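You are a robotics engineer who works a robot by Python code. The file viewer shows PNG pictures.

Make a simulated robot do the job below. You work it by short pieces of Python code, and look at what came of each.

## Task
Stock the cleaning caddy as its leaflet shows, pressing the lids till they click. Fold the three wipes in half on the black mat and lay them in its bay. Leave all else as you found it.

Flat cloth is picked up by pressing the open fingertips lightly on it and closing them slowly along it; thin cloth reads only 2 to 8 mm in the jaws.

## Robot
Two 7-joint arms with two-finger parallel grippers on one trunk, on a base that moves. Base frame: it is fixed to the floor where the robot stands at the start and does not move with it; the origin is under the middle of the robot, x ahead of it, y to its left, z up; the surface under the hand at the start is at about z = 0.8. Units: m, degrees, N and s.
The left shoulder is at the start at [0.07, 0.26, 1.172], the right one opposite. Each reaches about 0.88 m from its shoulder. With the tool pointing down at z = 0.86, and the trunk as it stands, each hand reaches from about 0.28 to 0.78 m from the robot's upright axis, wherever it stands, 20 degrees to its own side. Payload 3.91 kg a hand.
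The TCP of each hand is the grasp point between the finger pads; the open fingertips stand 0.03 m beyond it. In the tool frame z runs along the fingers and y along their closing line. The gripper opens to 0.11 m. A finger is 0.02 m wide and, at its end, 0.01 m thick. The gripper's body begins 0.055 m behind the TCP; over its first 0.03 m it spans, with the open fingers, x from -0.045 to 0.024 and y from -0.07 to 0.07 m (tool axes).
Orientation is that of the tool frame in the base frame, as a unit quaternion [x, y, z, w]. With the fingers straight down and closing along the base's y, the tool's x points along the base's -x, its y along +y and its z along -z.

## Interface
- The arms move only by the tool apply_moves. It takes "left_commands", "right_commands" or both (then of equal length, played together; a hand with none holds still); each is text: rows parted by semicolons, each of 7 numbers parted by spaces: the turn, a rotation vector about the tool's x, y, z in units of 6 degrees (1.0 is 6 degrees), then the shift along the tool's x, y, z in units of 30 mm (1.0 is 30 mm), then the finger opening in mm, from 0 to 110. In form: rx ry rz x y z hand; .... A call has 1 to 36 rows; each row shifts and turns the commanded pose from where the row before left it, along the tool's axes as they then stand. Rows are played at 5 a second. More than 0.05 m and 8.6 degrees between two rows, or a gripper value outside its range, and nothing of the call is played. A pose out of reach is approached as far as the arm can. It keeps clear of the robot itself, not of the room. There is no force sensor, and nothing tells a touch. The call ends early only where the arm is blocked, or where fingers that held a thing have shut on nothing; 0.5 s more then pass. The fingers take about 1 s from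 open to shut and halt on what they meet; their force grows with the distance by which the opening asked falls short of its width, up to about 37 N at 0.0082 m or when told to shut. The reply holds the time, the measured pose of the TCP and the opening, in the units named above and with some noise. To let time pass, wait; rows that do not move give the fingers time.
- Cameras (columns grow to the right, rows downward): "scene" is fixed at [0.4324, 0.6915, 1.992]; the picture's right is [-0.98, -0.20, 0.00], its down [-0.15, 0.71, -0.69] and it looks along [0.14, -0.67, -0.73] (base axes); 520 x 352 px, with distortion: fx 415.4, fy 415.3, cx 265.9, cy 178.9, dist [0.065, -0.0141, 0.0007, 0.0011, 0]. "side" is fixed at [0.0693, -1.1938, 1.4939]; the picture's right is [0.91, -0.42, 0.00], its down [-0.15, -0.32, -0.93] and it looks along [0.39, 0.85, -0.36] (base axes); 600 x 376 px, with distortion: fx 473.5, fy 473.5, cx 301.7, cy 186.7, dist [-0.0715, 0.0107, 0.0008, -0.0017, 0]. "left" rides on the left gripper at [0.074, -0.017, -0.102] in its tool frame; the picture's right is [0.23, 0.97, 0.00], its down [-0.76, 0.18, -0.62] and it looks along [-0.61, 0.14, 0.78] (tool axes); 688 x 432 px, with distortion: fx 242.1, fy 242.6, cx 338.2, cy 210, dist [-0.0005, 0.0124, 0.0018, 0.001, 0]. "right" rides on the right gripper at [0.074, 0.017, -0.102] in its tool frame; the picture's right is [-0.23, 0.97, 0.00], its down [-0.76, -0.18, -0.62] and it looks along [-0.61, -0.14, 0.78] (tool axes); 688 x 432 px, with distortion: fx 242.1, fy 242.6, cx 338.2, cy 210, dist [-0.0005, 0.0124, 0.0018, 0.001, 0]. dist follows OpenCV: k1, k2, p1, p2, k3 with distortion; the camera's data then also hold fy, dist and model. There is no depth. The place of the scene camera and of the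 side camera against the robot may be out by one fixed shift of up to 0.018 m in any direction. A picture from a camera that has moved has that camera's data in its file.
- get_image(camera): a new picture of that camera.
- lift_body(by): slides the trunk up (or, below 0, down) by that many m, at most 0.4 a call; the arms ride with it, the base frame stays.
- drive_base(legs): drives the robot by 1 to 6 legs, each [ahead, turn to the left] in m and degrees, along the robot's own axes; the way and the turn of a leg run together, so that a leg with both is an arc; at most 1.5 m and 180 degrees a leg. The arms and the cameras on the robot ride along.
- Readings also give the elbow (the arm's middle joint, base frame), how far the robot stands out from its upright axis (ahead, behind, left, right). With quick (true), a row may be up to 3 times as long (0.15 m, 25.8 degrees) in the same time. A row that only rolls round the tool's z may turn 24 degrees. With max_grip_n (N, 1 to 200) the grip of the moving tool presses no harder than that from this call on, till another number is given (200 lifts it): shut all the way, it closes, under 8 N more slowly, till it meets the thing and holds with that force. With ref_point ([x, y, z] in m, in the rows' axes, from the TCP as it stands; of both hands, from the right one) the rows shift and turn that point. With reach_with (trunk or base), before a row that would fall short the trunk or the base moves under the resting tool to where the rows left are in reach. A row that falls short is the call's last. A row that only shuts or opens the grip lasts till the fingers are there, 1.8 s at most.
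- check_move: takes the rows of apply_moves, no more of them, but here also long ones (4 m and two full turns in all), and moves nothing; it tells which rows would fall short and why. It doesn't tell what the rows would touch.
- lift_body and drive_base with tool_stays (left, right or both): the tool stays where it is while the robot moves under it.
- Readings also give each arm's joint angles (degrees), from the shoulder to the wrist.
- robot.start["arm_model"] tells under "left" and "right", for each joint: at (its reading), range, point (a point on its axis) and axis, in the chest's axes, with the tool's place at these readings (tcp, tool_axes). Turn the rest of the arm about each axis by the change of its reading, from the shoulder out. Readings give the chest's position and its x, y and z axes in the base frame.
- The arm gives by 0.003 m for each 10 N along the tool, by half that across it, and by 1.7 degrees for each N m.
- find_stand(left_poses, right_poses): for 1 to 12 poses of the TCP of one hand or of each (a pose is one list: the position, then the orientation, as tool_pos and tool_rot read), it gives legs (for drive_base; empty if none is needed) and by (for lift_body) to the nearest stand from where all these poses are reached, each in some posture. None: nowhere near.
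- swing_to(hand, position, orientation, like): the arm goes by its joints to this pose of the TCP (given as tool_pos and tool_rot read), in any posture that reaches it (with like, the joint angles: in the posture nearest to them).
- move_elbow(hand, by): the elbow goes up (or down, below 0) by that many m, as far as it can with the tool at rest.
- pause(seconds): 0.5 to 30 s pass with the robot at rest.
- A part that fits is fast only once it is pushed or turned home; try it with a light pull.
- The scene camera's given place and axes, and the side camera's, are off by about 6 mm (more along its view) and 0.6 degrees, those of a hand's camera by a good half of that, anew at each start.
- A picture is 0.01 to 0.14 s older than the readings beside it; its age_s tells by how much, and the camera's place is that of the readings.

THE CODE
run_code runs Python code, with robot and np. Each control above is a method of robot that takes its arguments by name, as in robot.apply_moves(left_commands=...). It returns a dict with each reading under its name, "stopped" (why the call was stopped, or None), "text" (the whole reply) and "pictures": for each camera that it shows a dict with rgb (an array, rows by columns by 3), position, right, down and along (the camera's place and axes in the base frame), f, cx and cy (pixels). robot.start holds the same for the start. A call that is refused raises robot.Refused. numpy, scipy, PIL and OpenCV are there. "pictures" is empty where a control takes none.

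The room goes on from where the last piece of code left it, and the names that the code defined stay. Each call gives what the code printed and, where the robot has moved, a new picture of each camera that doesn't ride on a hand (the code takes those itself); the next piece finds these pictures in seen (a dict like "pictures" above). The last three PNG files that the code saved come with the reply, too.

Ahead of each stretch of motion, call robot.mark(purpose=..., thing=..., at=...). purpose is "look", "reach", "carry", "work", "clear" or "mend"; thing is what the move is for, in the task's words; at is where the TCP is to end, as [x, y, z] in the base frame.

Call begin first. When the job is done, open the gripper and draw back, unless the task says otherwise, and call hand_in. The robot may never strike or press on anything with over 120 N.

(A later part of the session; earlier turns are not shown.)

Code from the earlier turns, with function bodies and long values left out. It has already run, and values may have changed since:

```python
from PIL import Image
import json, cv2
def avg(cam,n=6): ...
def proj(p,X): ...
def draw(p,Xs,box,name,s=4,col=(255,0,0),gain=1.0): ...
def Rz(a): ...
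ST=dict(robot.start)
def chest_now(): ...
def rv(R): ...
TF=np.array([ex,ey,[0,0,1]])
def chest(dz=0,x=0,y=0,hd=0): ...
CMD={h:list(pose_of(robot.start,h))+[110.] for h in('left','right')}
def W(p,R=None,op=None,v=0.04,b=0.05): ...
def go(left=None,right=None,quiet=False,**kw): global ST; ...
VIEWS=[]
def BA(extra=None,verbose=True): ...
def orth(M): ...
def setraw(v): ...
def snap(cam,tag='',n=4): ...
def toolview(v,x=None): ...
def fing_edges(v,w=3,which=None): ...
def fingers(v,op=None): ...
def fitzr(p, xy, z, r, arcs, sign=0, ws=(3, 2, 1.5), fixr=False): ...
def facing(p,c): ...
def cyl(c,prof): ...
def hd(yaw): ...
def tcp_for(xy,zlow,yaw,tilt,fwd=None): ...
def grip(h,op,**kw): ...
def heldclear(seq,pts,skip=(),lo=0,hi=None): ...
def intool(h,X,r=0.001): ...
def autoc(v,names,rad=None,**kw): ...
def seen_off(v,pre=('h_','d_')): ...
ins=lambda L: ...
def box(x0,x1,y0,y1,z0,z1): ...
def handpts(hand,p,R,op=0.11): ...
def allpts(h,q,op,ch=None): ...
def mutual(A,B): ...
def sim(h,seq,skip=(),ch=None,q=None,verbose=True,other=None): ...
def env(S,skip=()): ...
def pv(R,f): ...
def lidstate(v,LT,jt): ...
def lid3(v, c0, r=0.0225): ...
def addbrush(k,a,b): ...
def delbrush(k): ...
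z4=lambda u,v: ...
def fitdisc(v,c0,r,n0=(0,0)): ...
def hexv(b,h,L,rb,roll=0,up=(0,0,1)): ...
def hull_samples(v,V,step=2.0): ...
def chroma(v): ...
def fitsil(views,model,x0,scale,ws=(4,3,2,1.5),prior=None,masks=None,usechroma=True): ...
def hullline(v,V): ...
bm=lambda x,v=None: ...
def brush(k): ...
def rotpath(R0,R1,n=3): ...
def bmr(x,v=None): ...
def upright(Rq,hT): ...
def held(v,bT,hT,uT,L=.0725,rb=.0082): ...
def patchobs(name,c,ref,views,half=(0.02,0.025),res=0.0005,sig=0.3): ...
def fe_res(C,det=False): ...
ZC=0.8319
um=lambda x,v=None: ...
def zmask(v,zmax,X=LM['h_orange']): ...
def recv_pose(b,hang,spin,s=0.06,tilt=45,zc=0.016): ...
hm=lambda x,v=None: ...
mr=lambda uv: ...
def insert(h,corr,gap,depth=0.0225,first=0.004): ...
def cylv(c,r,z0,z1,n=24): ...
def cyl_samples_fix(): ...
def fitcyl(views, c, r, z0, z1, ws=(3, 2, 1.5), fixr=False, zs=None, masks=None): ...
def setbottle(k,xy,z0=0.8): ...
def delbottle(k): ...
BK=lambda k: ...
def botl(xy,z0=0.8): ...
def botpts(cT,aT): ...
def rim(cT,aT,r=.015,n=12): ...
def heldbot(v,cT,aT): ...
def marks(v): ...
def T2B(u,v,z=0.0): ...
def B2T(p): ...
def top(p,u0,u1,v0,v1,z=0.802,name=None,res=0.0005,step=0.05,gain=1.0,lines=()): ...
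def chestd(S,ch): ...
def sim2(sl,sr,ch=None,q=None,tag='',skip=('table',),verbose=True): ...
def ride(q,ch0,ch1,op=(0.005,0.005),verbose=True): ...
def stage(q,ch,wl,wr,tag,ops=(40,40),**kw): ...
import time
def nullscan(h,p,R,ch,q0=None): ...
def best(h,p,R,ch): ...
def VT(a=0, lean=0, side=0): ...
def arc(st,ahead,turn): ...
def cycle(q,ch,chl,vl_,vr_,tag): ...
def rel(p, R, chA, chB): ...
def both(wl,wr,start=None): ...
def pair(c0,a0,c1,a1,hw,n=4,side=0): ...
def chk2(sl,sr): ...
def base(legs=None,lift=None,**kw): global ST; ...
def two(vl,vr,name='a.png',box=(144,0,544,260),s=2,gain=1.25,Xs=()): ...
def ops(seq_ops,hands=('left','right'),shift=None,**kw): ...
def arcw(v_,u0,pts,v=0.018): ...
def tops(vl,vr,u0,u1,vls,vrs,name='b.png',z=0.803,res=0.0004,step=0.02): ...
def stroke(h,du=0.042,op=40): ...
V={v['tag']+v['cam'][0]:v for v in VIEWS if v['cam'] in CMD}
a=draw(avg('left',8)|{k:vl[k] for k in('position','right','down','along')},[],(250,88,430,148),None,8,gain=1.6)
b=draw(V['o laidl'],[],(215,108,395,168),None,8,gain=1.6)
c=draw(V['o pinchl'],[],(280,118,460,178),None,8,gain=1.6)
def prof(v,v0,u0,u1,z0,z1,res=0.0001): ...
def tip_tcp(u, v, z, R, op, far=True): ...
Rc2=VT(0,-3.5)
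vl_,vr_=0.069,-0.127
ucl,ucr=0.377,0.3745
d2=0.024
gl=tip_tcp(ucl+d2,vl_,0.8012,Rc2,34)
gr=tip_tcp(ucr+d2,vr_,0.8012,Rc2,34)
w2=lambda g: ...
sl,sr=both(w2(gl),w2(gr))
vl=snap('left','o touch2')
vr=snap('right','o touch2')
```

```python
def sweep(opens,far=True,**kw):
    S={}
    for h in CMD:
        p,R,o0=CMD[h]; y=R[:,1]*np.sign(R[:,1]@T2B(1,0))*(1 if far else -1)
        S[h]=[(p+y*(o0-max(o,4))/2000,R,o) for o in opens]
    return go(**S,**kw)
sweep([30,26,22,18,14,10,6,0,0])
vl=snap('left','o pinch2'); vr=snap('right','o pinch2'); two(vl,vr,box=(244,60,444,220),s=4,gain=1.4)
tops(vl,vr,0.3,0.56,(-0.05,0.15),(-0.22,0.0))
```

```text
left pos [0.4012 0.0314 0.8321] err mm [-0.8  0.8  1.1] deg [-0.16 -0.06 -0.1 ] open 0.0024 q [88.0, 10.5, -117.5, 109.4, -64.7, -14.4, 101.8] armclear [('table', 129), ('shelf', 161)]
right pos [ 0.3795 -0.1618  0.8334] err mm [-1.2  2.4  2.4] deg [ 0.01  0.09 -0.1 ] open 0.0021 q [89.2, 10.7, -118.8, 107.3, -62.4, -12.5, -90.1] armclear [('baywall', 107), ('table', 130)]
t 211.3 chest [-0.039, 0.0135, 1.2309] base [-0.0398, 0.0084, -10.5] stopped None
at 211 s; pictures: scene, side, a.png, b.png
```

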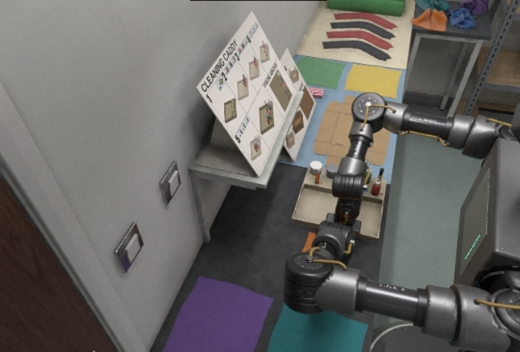

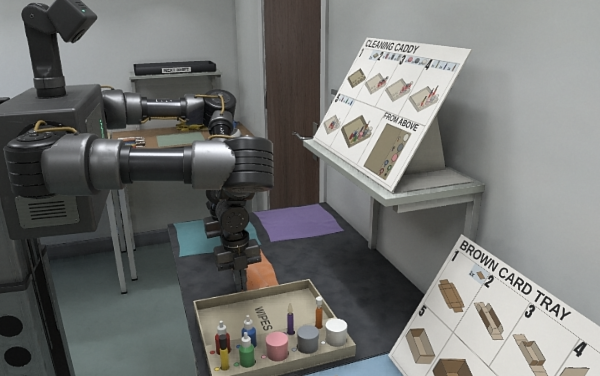

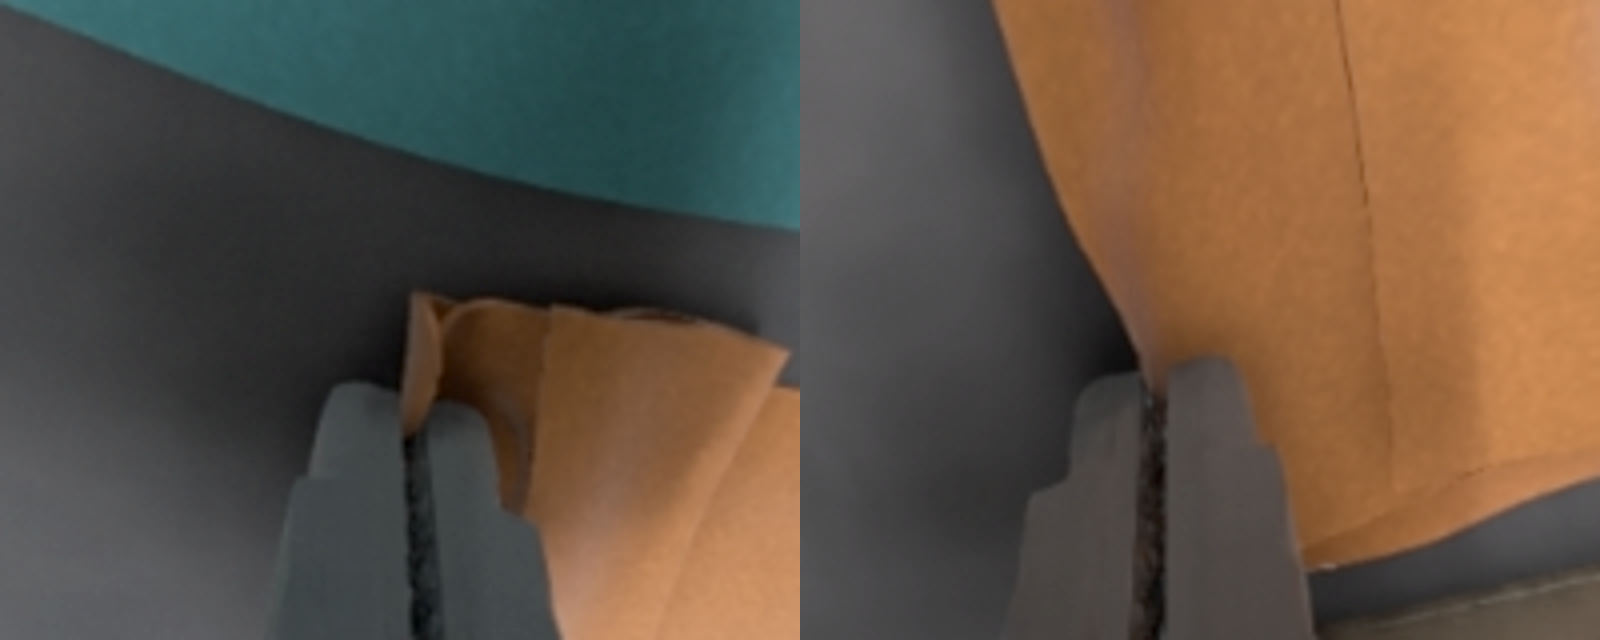

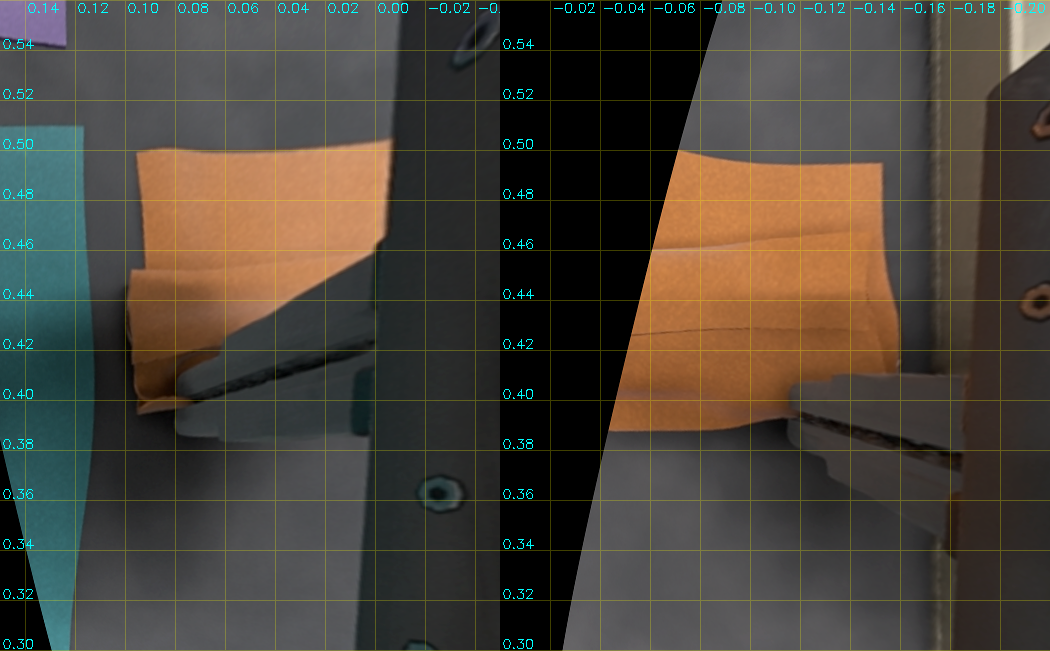

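```python
w3=lambda v_,du:[W(T2B(0.405+du,v_,0.87),VT(),v=0.018,b=0.02),W(T2B(0.435+du,v_,0.925),v=0.02,b=0.02),W(T2B(0.465+du,v_,0.957),v=0.018)]
sl,sr=both(w3(vl_+0.001,0),w3(vr_-0.001,-0.002)); sim2(sl,sr)
go(left=sl,right=sr)
vl=snap('left','o hang'); vr=snap('right','o hang'); two(vl,vr,box=(244,40,444,220),s=4,gain=1.4)
vd=snap('side','o hang'); vs=snap('scene','o hang')
Image.fromarray(np.hstack([draw(vd,[],(200,190,320,310),None,6,gain=1.2),draw(vs,[],(260,170,380,290),None,6,gain=1.2)])).save('b.png')
```

```text
9 rows mutual 43
    l [ 102   13 -111  102  -70    8   93] err 0.0002 jm (14, 5) step 4 [('shelf', 118), ('leaflet', 141), ('rails', 142)]
    r [ 103   11 -113   98  -68   10  -99] err 0.0002 jm (16, 5) step 4 [('baywall', 36), ('shelf', 102), ('leaflet', 123)]
left pos [0.4691 0.0258 0.9578] err mm [-0.5  0.7  0.8] deg [-0.23  0.25 -0.09] open 0.0024 q [102.5, 13.6, -110.8, 102.6, -69.7, 8.2, 93.0] armclear [('shelf', 119), ('leaflet', 142)]
right pos [ 0.4477 -0.17    0.9587] err mm [-0.9  1.8  1.7] deg [ 0.07 -0.25 -0.01] open 0.0021 q [102.9, 11.5, -111.8, 98.6, -69.1, 9.5, -98.3] armclear [('shelf', 104), ('leaflet', 125)]
t 213.6 chest [-0.0386, 0.0133, 1.2283] base [-0.0398, 0.0084, -10.5] stopped None
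at 215 s; pictures: scene, side, a.png, b.png
```

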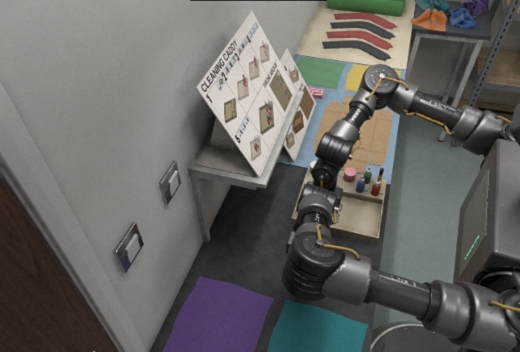

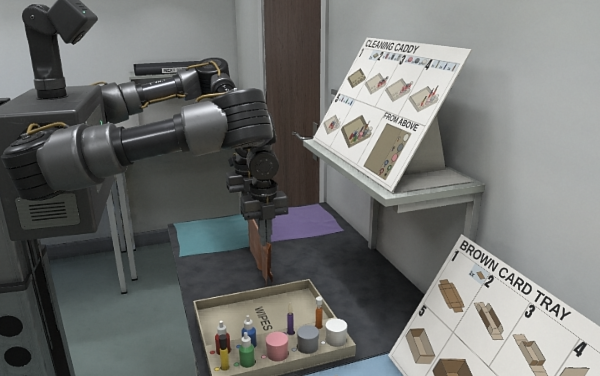

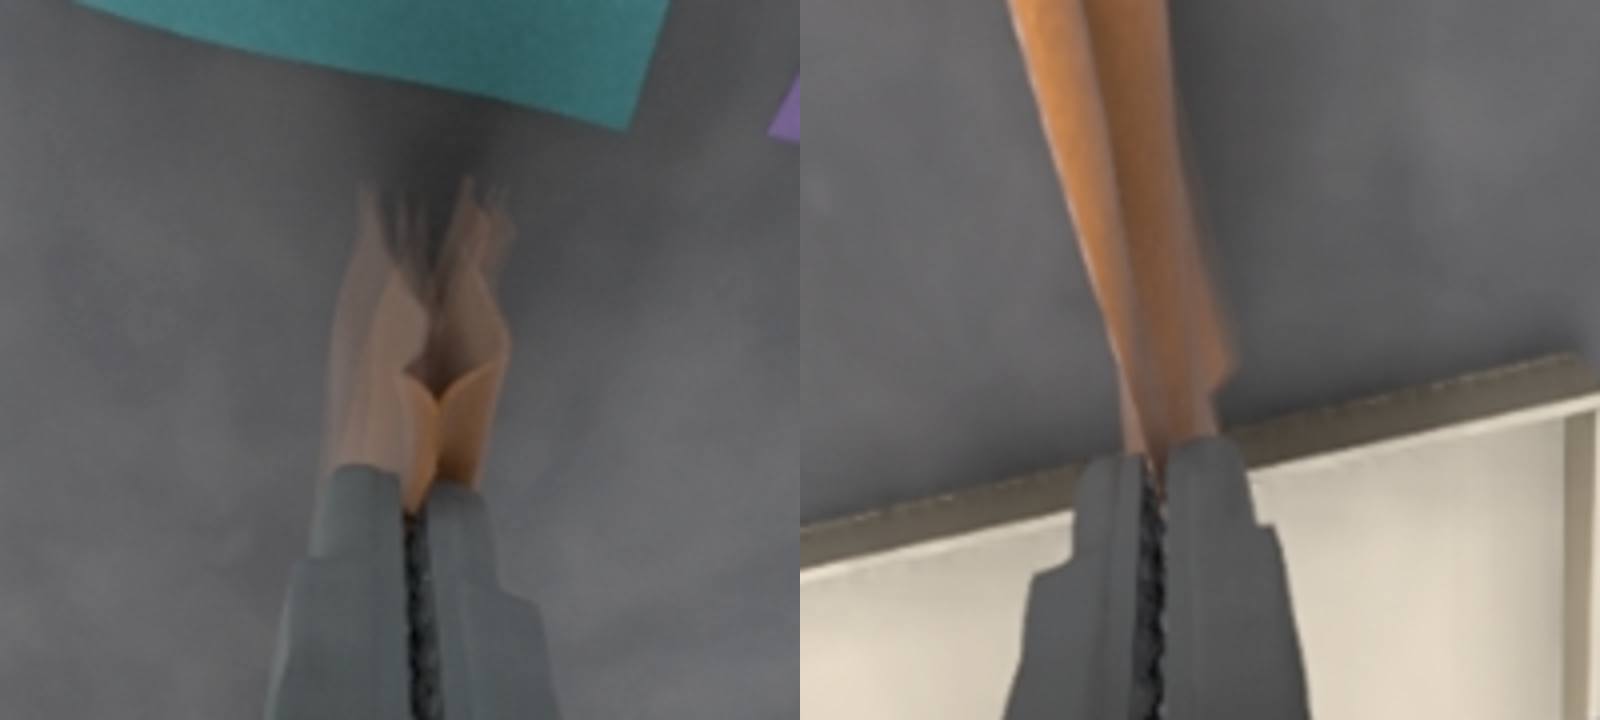

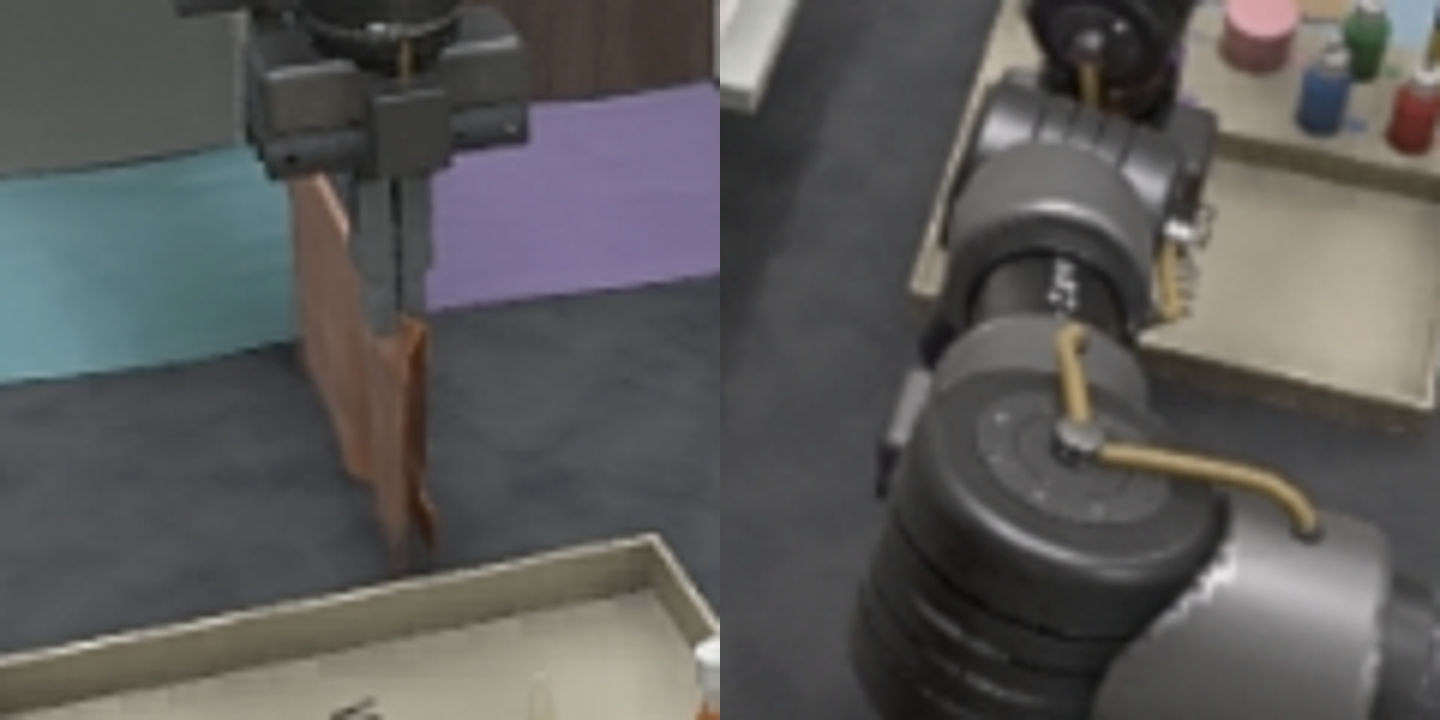

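```python
vl=snap('left','o hang2',n=1); vr=snap('right','o hang2',n=1); two(vl,vr,box=(284,50,404,200),s=6,gain=1.4)
vd=snap('side','o hang2',n=1)
sh=[np.array([T2B(0.464,v_,z) for v_ in(0.097,-0.153)]) for z in(0.80,0.81,0.82)]
draw(vd,sh,(230,215,300,295),'b.png',11,gain=1.3);
```

```text
at 216 s; pictures: a.png, b.png
```

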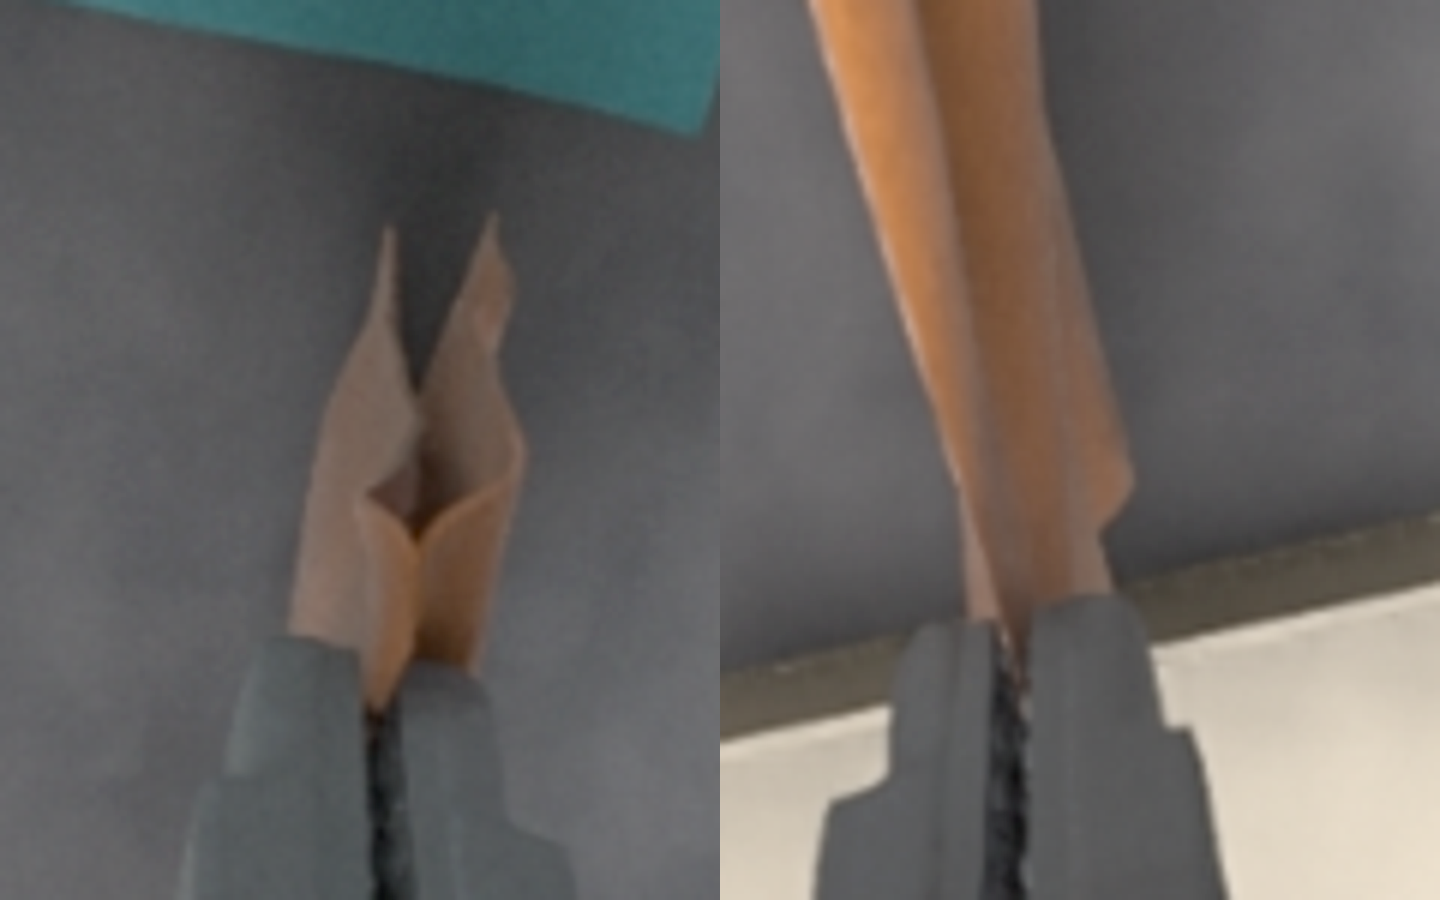

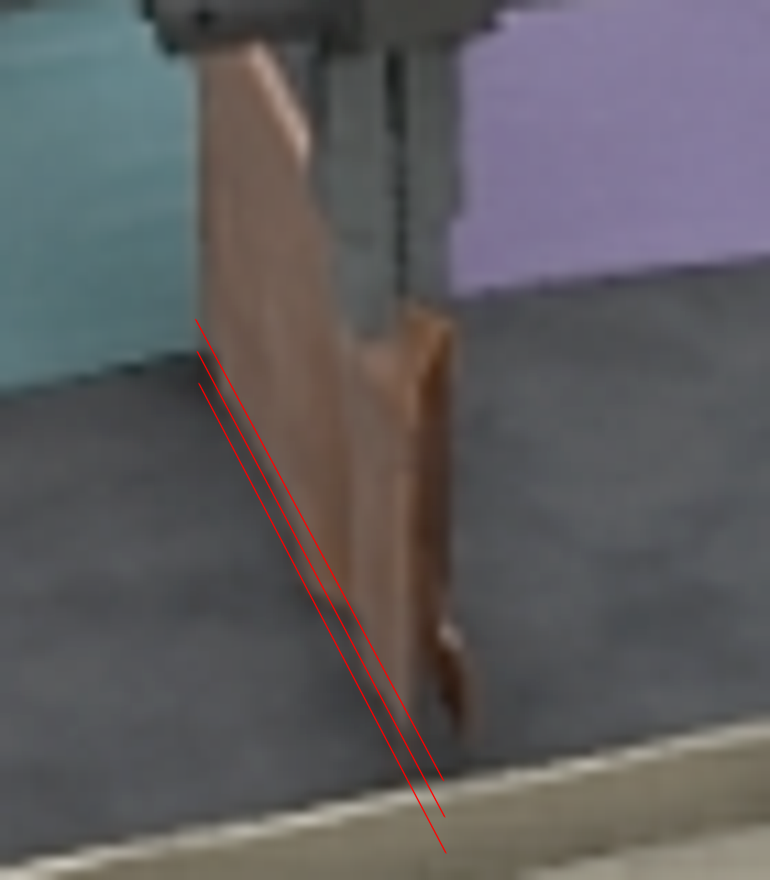

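```python
Rl=VT(0,-10)
w4=lambda v_,du:[W(T2B(0.457+du,v_,0.942),v=0.012,b=0.01),W(T2B(0.40+du,v_,0.884),VT(0,-5),v=0.02,b=0.02),W(T2B(0.347+du,v_,0.8365),Rl,v=0.018)]
sl,sr=both(w4(vl_+0.001,0),w4(vr_-0.001,-0.002)); sim2(sl,sr)
robot.mark(purpose='work',thing='orange wipe (lay it folded on the mat)',at=sl[-1][0].tolist())
go(left=sl,right=sr)
vl=snap('left','o relaid',n=1); vr=snap('right','o relaid',n=1); two(vl,vr)
tops(vl,vr,0.28,0.54,(-0.05,0.15),(-0.22,0.0))
```

```text
10 rows mutual 44
    l [  88    5 -120  122  -70  -26  120] err 0.0002 jm (14, 5) step 4 [('shelf', 122), ('leaflet', 144), ('rails', 147)]
    r [  89    9 -120  121  -67  -26  -75] err 0.0001 jm (15, 5) step 4 [('baywall', 36), ('shelf', 106), ('leaflet', 124)]
left pos [0.3513 0.0363 0.8366] err mm [-0.8 -0.1  0.1] deg [-0.24  0.34  0.02] open 0.0024 q [88.3, 5.2, -120.4, 122.0, -69.0, -25.8, 119.8] armclear [('table', 132), ('shelf', 222)]
right pos [ 0.3309 -0.1596  0.8371] err mm [-0.2  0.9  0.6] deg [0.16 0.25 0.14] open 0.0021 q [88.6, 9.4, -120.3, 121.2, -66.3, -26.0, -75.7] armclear [('baywall', 108), ('table', 132)]
t 218.4 chest [-0.0386, 0.0132, 1.2304] base [-0.0398, 0.0084, -10.5] stopped None
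at 218 s; pictures: scene, side, a.png, b.png
```

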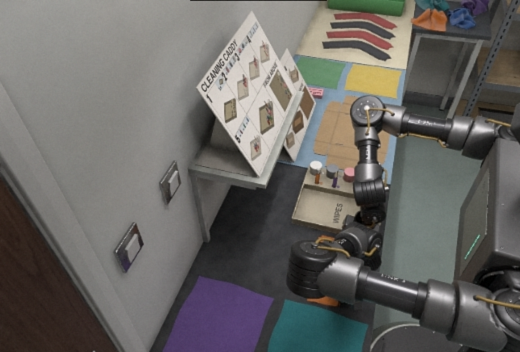

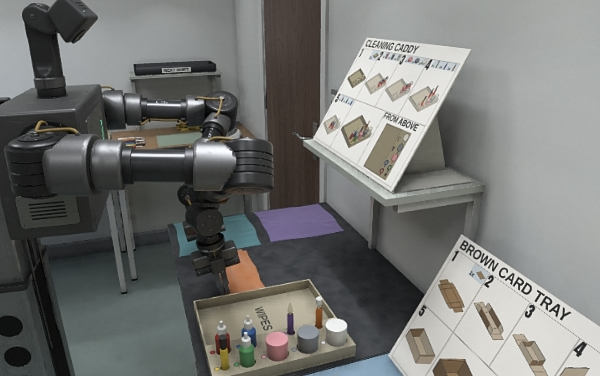

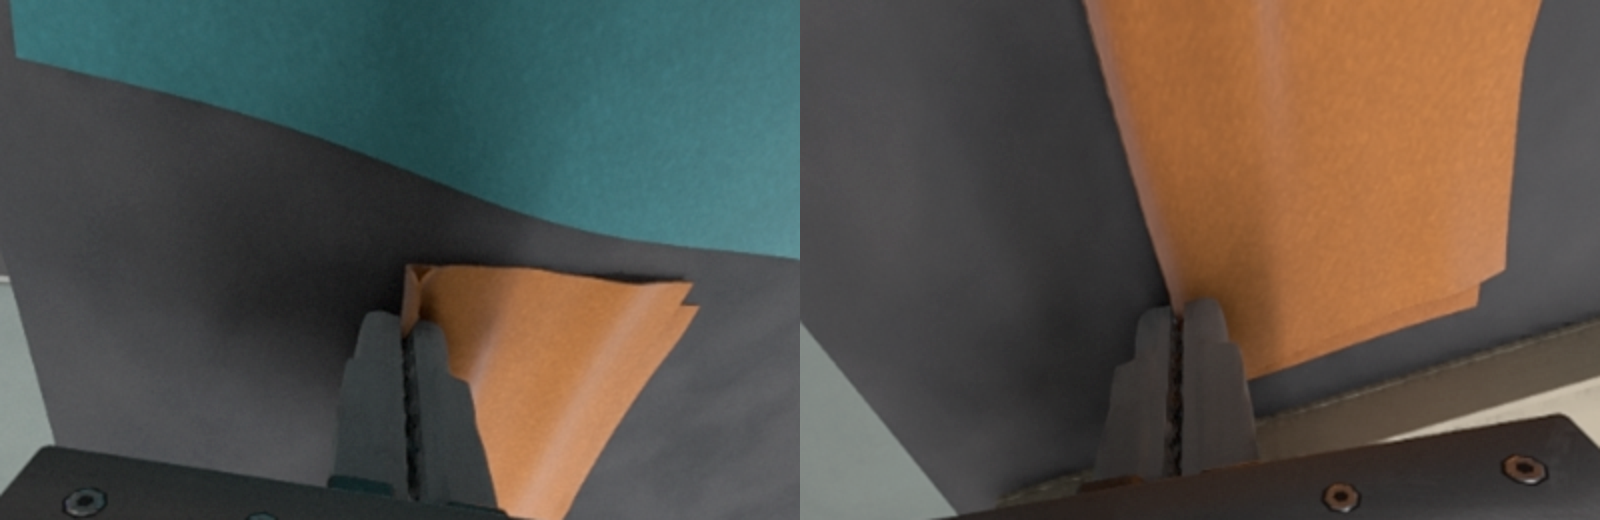

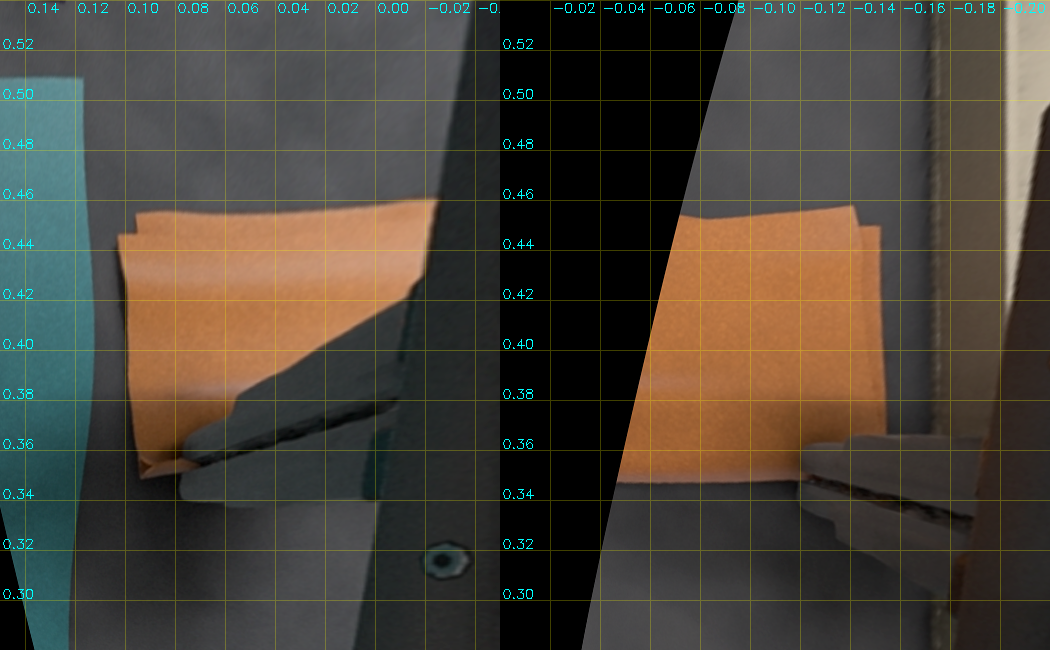

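```python
def letgo(h,D,steps,R=None):
    p,R0,_=CMD[h]; Rs=rotpath(R0,R if R is not None else R0,len(steps))
    return [(p+D*a+[0,0,dz],Rk,o) for (a,dz,o),Rk in zip(steps,Rs)]
st_=((0.002,0,8),(0.008,0,14),(0.016,0,20),(0.023,0.001,26),(0.026,0.007,30),(0.022,0.015,34),(0.012,0.019,34))
sl,sr=letgo('left',T2B(-1,0),st_,Rc2),letgo('right',T2B(-1,0),st_,Rc2); sim2(sl,sr)
robot.mark(purpose='clear',thing='orange wipe (folded on the mat)',at=sl[-1][0].tolist())
go(left=sl,right=sr)
vl=snap('left','o rel2',n=2); vr=snap('right','o rel2',n=2); two(vl,vr,box=(244,60,544,220),s=2.7,gain=1.4)
tops(vl,vr,0.28,0.50,(-0.05,0.15),(-0.22,0.0))
```

```text
7 rows mutual 44
    l [  90    7 -117  123  -68  -17  118] err 0.0001 jm (15, 5) step 3 [('chest', 169), ('baywall', 208), ('shelf', 212)]
    r [  91   11 -118  122  -66  -17  -76] err 0.0001 jm (17, 5) step 3 [('baywall', 36), ('shelf', 170), ('caddy', 182)]
left pos [0.3402 0.0384 0.8559] err mm [0.  0.8 0.4] deg [-0.4   0.03 -0.03] open 0.0339 q [90.0, 7.8, -116.9, 123.2, -68.2, -17.7, 117.6] armclear [('table', 153), ('shelf', 212)]
right pos [ 0.3186 -0.1581  0.856 ] err mm [-0.6  1.2  0.5] deg [-0.18 -0.39  0.14] open 0.0343 q [90.7, 10.4, -117.7, 122.3, -66.9, -17.5, -75.8] armclear [('baywall', 128), ('table', 153)]
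t 220.5 chest [-0.0388, 0.0131, 1.2305] base [-0.0398, 0.0084, -10.5] stopped None
at 220 s; pictures: scene, side, a.png, b.png
```

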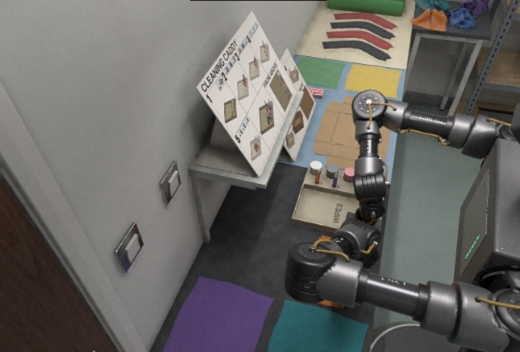

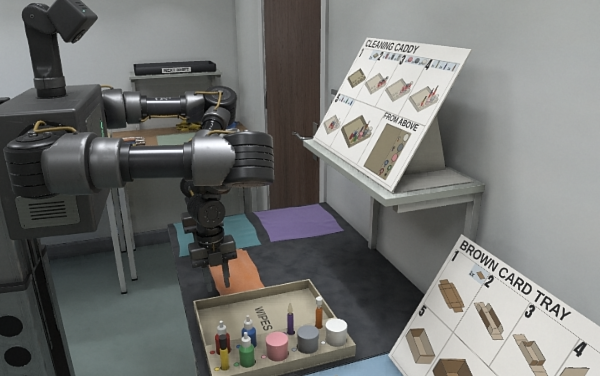

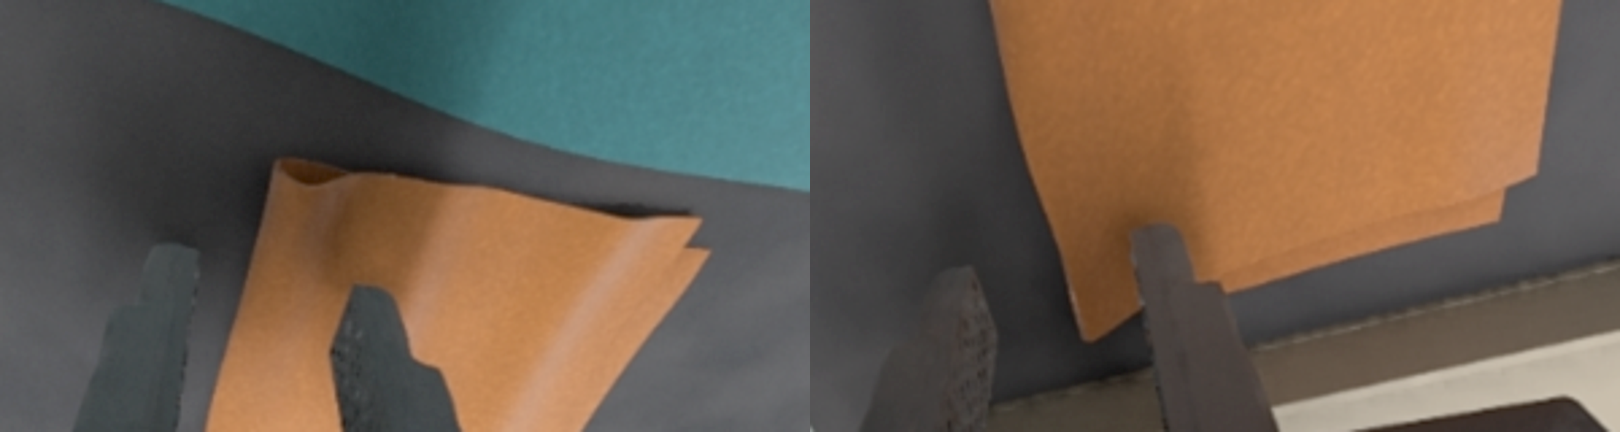

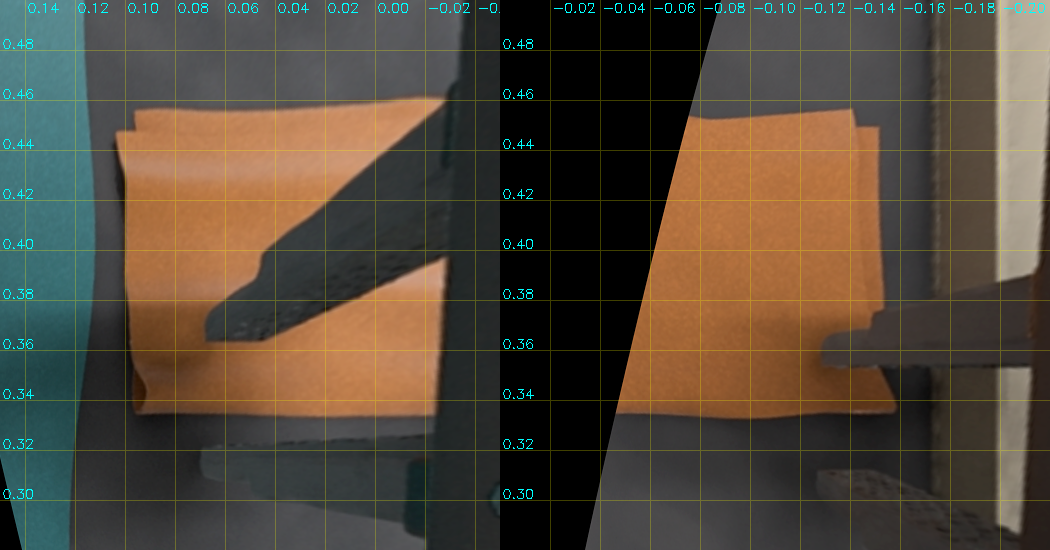

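```python
ucl,ucr=0.3355,0.3345; d2=0.022
gl=tip_tcp(ucl+d2,vl_,0.8012,Rc2,34); gr=tip_tcp(ucr+d2,vr_,0.8012,Rc2,34)
w2=lambda g:[W(g+[0,0,0.008],Rc2,34,v=0.012,b=0.002),W(g,v=0.004)]
sl,sr=both(w2(gl),w2(gr))
robot.mark(purpose='reach',thing='folded orange wipe',at=gl.tolist())
go(left=sl,right=sr,quiet=True)
sweep([30,26,22,18,14,10,6,0,0])
vl=snap('left','o pinch3',n=2); vr=snap('right','o pinch3',n=2); two(vl,vr,box=(244,60,544,220),s=2.7,gain=1.4)
def pairw(c,a,hw,**kw):
    d=Rz(a)@T2B(0,hw); return W(c+d,VT(a),**kw),W(c-d,VT(a),**kw)
def pairs(L,hw):
    Z=[pairw(T2B(*c),a,hw,**kw) for c,a,kw in L]; return [z[0] for z in Z],[z[1] for z in Z]
hw=0.099; vc=(vl_+vr_)/2
sl,sr=both(*pairs([((0.362,vc,0.87),0,dict(v=0.018,b=0.02)),((0.392,vc,0.925),0,dict(v=0.022,b=0.02)),((0.41,vc+0.004,0.965),-4,dict(v=0.022,b=0.02)),((0.417,vc+0.012,0.985),-14,dict(v=0.022,b=0.02)),((0.42,vc+0.02,0.99),-25,dict(v=0.02))],hw))
q=sim2(sl,sr,tag='lift'); b1=tuple(ST['robot x, y, heading']); b2=arc(b1,0.04,-30); ch2=chest(0.06,*b2); P=ride(q,chest_now(),ch2); print([B2T(P[h][0]).round(3) for h in P])
q=stage(q,ch2,*pairs([((0.40,-0.27,0.988),-67,dict(v=0.02)),((0.41,-0.30,0.98),-80,dict(v=0.02)),((0.4165,-0.328,0.965),-90,dict(v=0.02)),((0.4165,-0.214,0.842),-90,dict(v=0.02))],hw),'lay',ops=(3,3))
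```

```text
left pos [0.3565 0.0353 0.8326] err mm [-2.2  0.5  1.6] deg [-0.15  0.1  -0.18] open 0.0063 q [87.2, 8.6, -117.8, 117.3, -66.7, -18.2, 111.0] armclear [('table', 130), ('shelf', 198)]
right pos [ 0.3372 -0.1591  0.8318] err mm [-1.7  1.1  0.8] deg [ 0.01 -0.07 -0.1 ] open 0.0021 q [88.4, 10.6, -119.3, 115.6, -64.1, -17.3, -82.3] armclear [('baywall', 105), ('table', 129)]
t 228.5 chest [-0.0398, 0.0134, 1.2301] base [-0.0398, 0.0084, -10.5] stopped None
lift 12 rows mutual 43
    l [ 107   15 -111  105  -69   12   69] err 0.0002 jm (14, 5) step 10 [('shelf', 127), ('rails', 146), ('leaflet', 150)]
    r [ 106   10 -106  117  -72    8  -54] err 0.0001 jm (12, 5) step 9 [('baywall', 36), ('shelf', 153), ('leaflet', 172)]
ride [('l:shelf', 61), ('r:redT', 69), ('r:redC', 78), ('l:rails', 83)]
[array([ 0.467, -0.2  ,  0.991]), array([ 0.304, -0.313,  0.991])]
lay 17 rows mutual 38
    l [  94   10 -126   86  -55    6   22] err 0.0001 jm (15, 5) step 8 [('baywall', 20), ('shelf', 24), ('orange', 37)]
    r [  86   -6 -113  103  -69   -9  -17] err 0.0002 jm (11, 5) step 6 [('baywall', 20), ('redT', 45), ('redC', 50)]
at 229 s; pictures: scene, side, a.png
```

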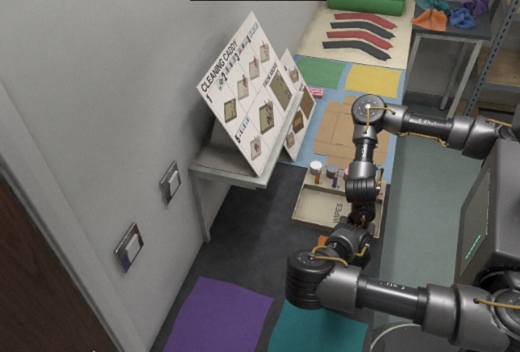

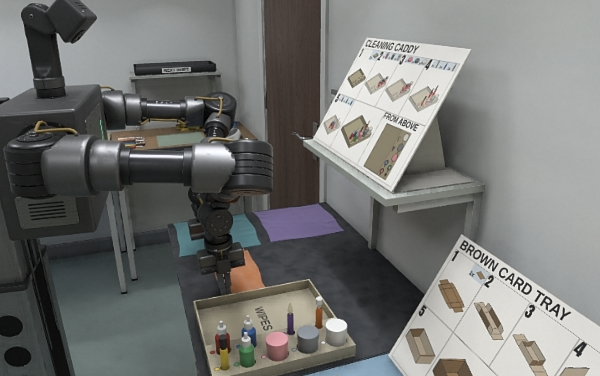

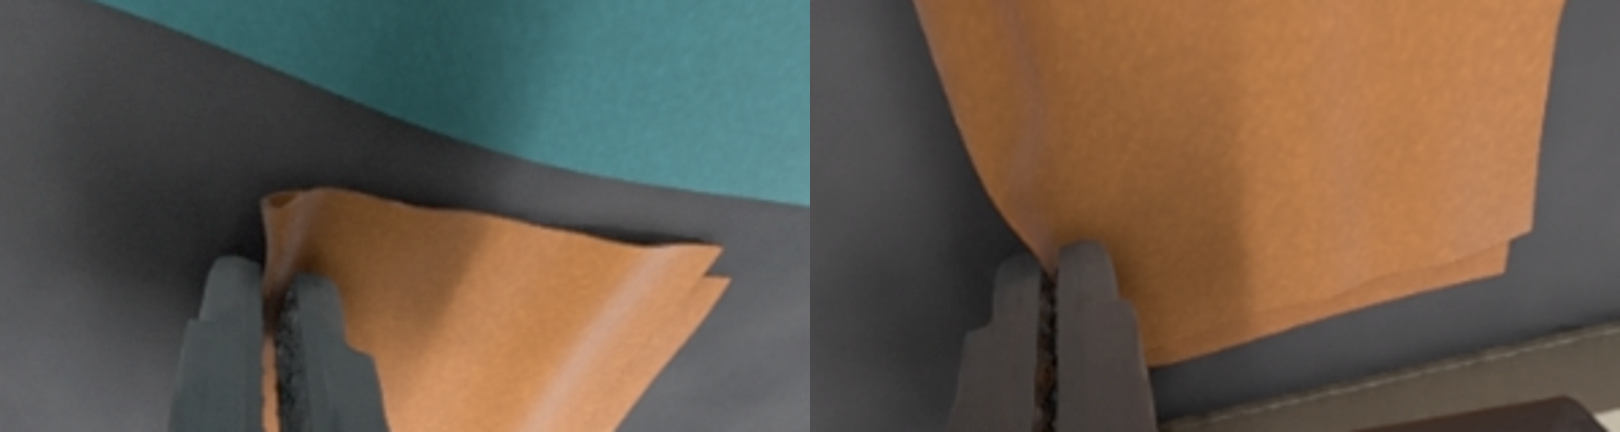

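```python
robot.mark(purpose='carry',thing='folded orange wipe',at=T2B(0.4165+hw,-0.214,0.842).tolist())
go(left=sl,right=sr)
vl=snap('left','o lifted',n=1); vr=snap('right','o lifted',n=1); two(vl,vr,box=(244,40,444,220),s=4,gain=1.4)
vd=snap('side','o lifted',n=1); draw(vd,[],(170,180,320,310),'b.png',6,gain=1.3);
```

```text
left pos [0.4673 0.0374 0.9895] err mm [-0.2  1.3 -0.5] deg [0.   0.   0.25] open 0.0021 q [107.6, 14.9, -112.2, 105.9, -68.6, 11.6, 69.8] armclear [('shelf', 128), ('leaflet', 151)]
right pos [ 0.3672 -0.1337  0.99  ] err mm [0.2 0.8 0. ] deg [-0.26 -0.01 -0.17] open 0.0021 q [108.2, 9.4, -109.1, 117.3, -67.9, 8.7, -53.1] armclear [('shelf', 188), ('leaflet', 207)]
t 231.3 chest [-0.0382, 0.0133, 1.2309] base [-0.0398, 0.0084, -10.5] stopped None
at 232 s; pictures: scene, side, a.png, b.png
```

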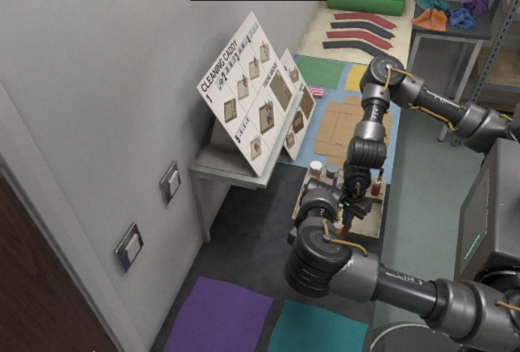

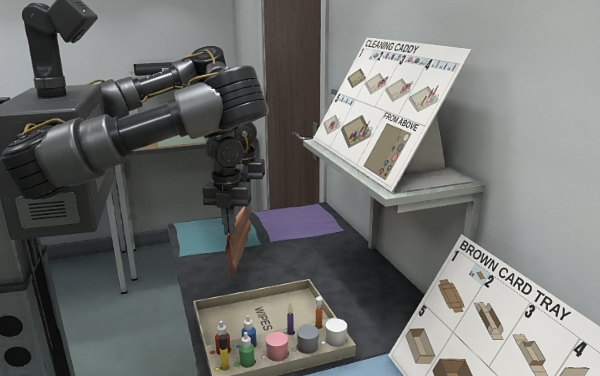

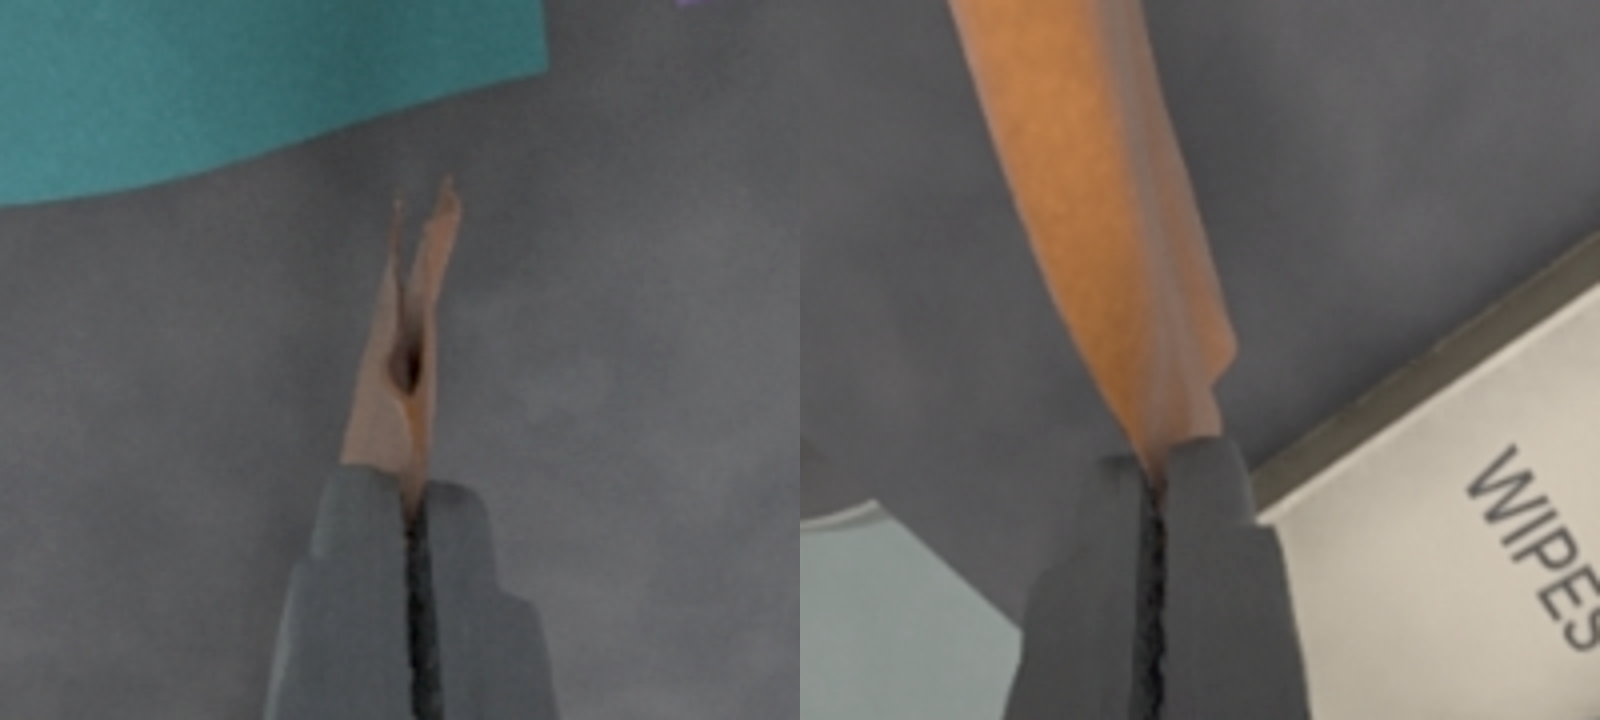

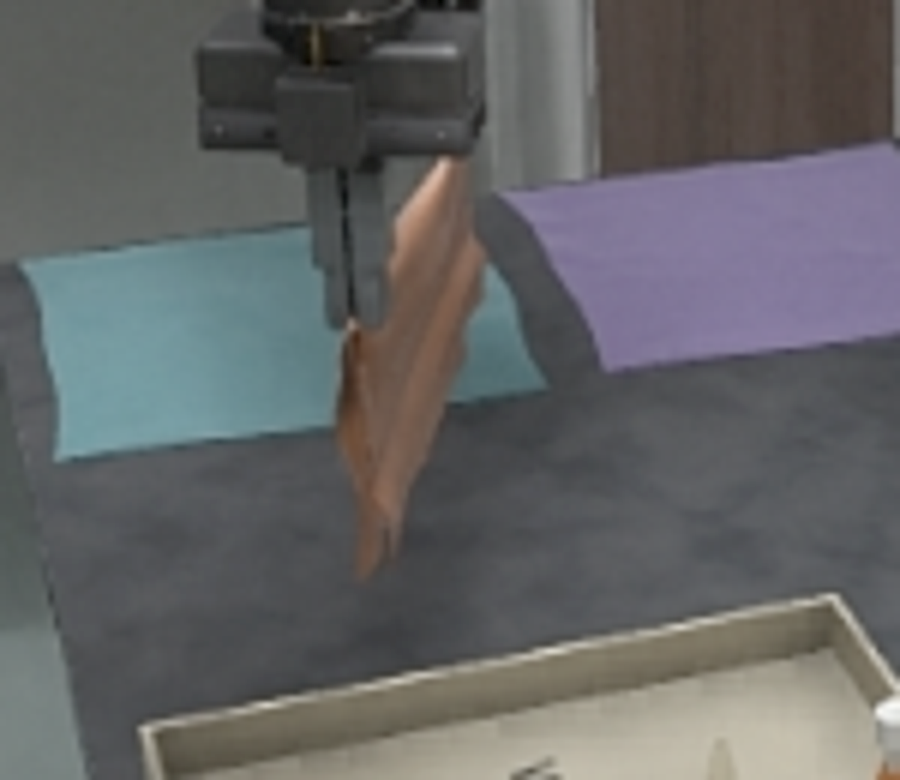

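```python
base([[0.04,-30]])
print([B2T(CMD[h][0]).round(3) for h in CMD], np.linalg.norm(CMD['left'][0]-CMD['right'][0]))
sl,sr=both(*pairs([((0.398,-0.275,0.989),-67,dict(v=0.02)),((0.41,-0.305,0.985),-81,dict(v=0.02)),((0.4165,-0.326,0.972),-90,dict(v=0.015))],hw)); sim2(sl,sr); chk2(sl,sr)
```

```text
base [-0.0029, -0.0015, -40.2] chest [-0.0026, -0.0041, 1.2309] stopped None t 234.9 [array([ 0.4687, -0.1907,  0.9895]), array([ 0.3057, -0.3052,  0.9895])]
[array([ 0.469, -0.191,  0.99 ]), array([ 0.306, -0.305,  0.99 ])] 0.1992873553439856
 9 rows mutual 42
    l [ 105   -7 -125   63  -62   29   17] err 0.0001 jm (16, 2) step 7 [('shelf', 19), ('orange', 40), ('leaflet', 49)]
    r [ 105   11 -109  113  -69    7  -24] err 0.0001 jm (15, 5) step 5 [('redT', 50), ('blueT', 56), ('redC', 58)]
every row is in reach
at 235 s; pictures: scene, side
```

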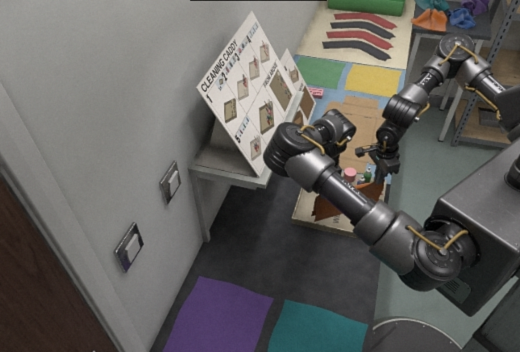

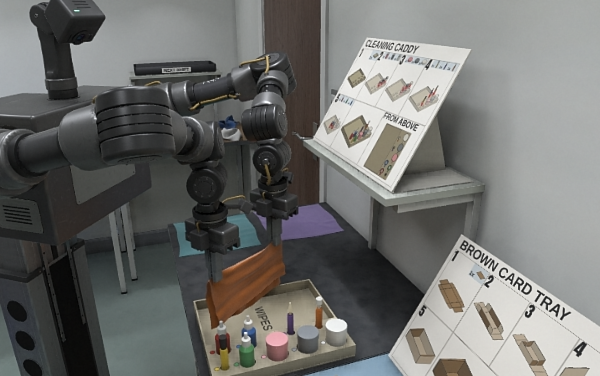

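```python
UC=0.4145
sl,sr=both(*pairs([((0.398,-0.275,0.988),-67,dict(v=0.018)),((0.408,-0.303,0.983),-81,dict(v=0.016)),((UC,-0.325,0.971),-90,dict(v=0.012))],hw)); sim2(sl,sr)
go(left=sl,right=sr)
time.sleep(1.0)
vl=snap('left','o over bay',n=1); vr=snap('right','o over bay',n=1)
bay=[np.array([T2B(u_,v_,z) for u_,v_ in((0.272,-0.346),(0.561,-0.346),(0.561,-0.1785),(0.272,-0.1785),(0.272,-0.346))]) for z in(ZC,0.806)]
def dens(L,n=20): return np.vstack([np.linspace(a,b,n) for a,b in zip(L[:-1],L[1:])])
bay=[dens(b) for b in bay]
two(vl,vr,box=(144,0,544,260),s=2,gain=1.3,Xs=bay)
```

```text
11 rows mutual 42
    l [ 105   -7 -125   64  -62   29   18] err 0.0001 jm (16, 2) step 6 [('shelf', 22), ('orange', 40), ('leaflet', 51)]
    r [ 105   11 -109  114  -69    7  -24] err 0.0001 jm (15, 5) step 4 [('redT', 50), ('blueT', 57), ('redC', 58)]
left pos [ 0.4805 -0.3728  0.9716] err mm [ 0.5 -0.1  0.6] deg [0.   0.   0.11] open 0.0021 q [104.4, -6.5, -124.2, 63.4, -63.1, 28.4, 17.1] armclear [('shelf', 49), ('leaflet', 69)]
right pos [ 0.283  -0.3531  0.9709] err mm [ 0.1  0.6 -0.1] deg [ 0.22 -0.13 -0.  ] open 0.0021 q [104.1, 11.6, -108.7, 113.7, -69.9, 6.5, -23.6] armclear [('redT', 167), ('blueT', 170)]
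t 238.9 chest [-0.0027, -0.0037, 1.2309] base [-0.0029, -0.0016, -40.2] stopped None
at 239 s; pictures: scene, side, a.png
```

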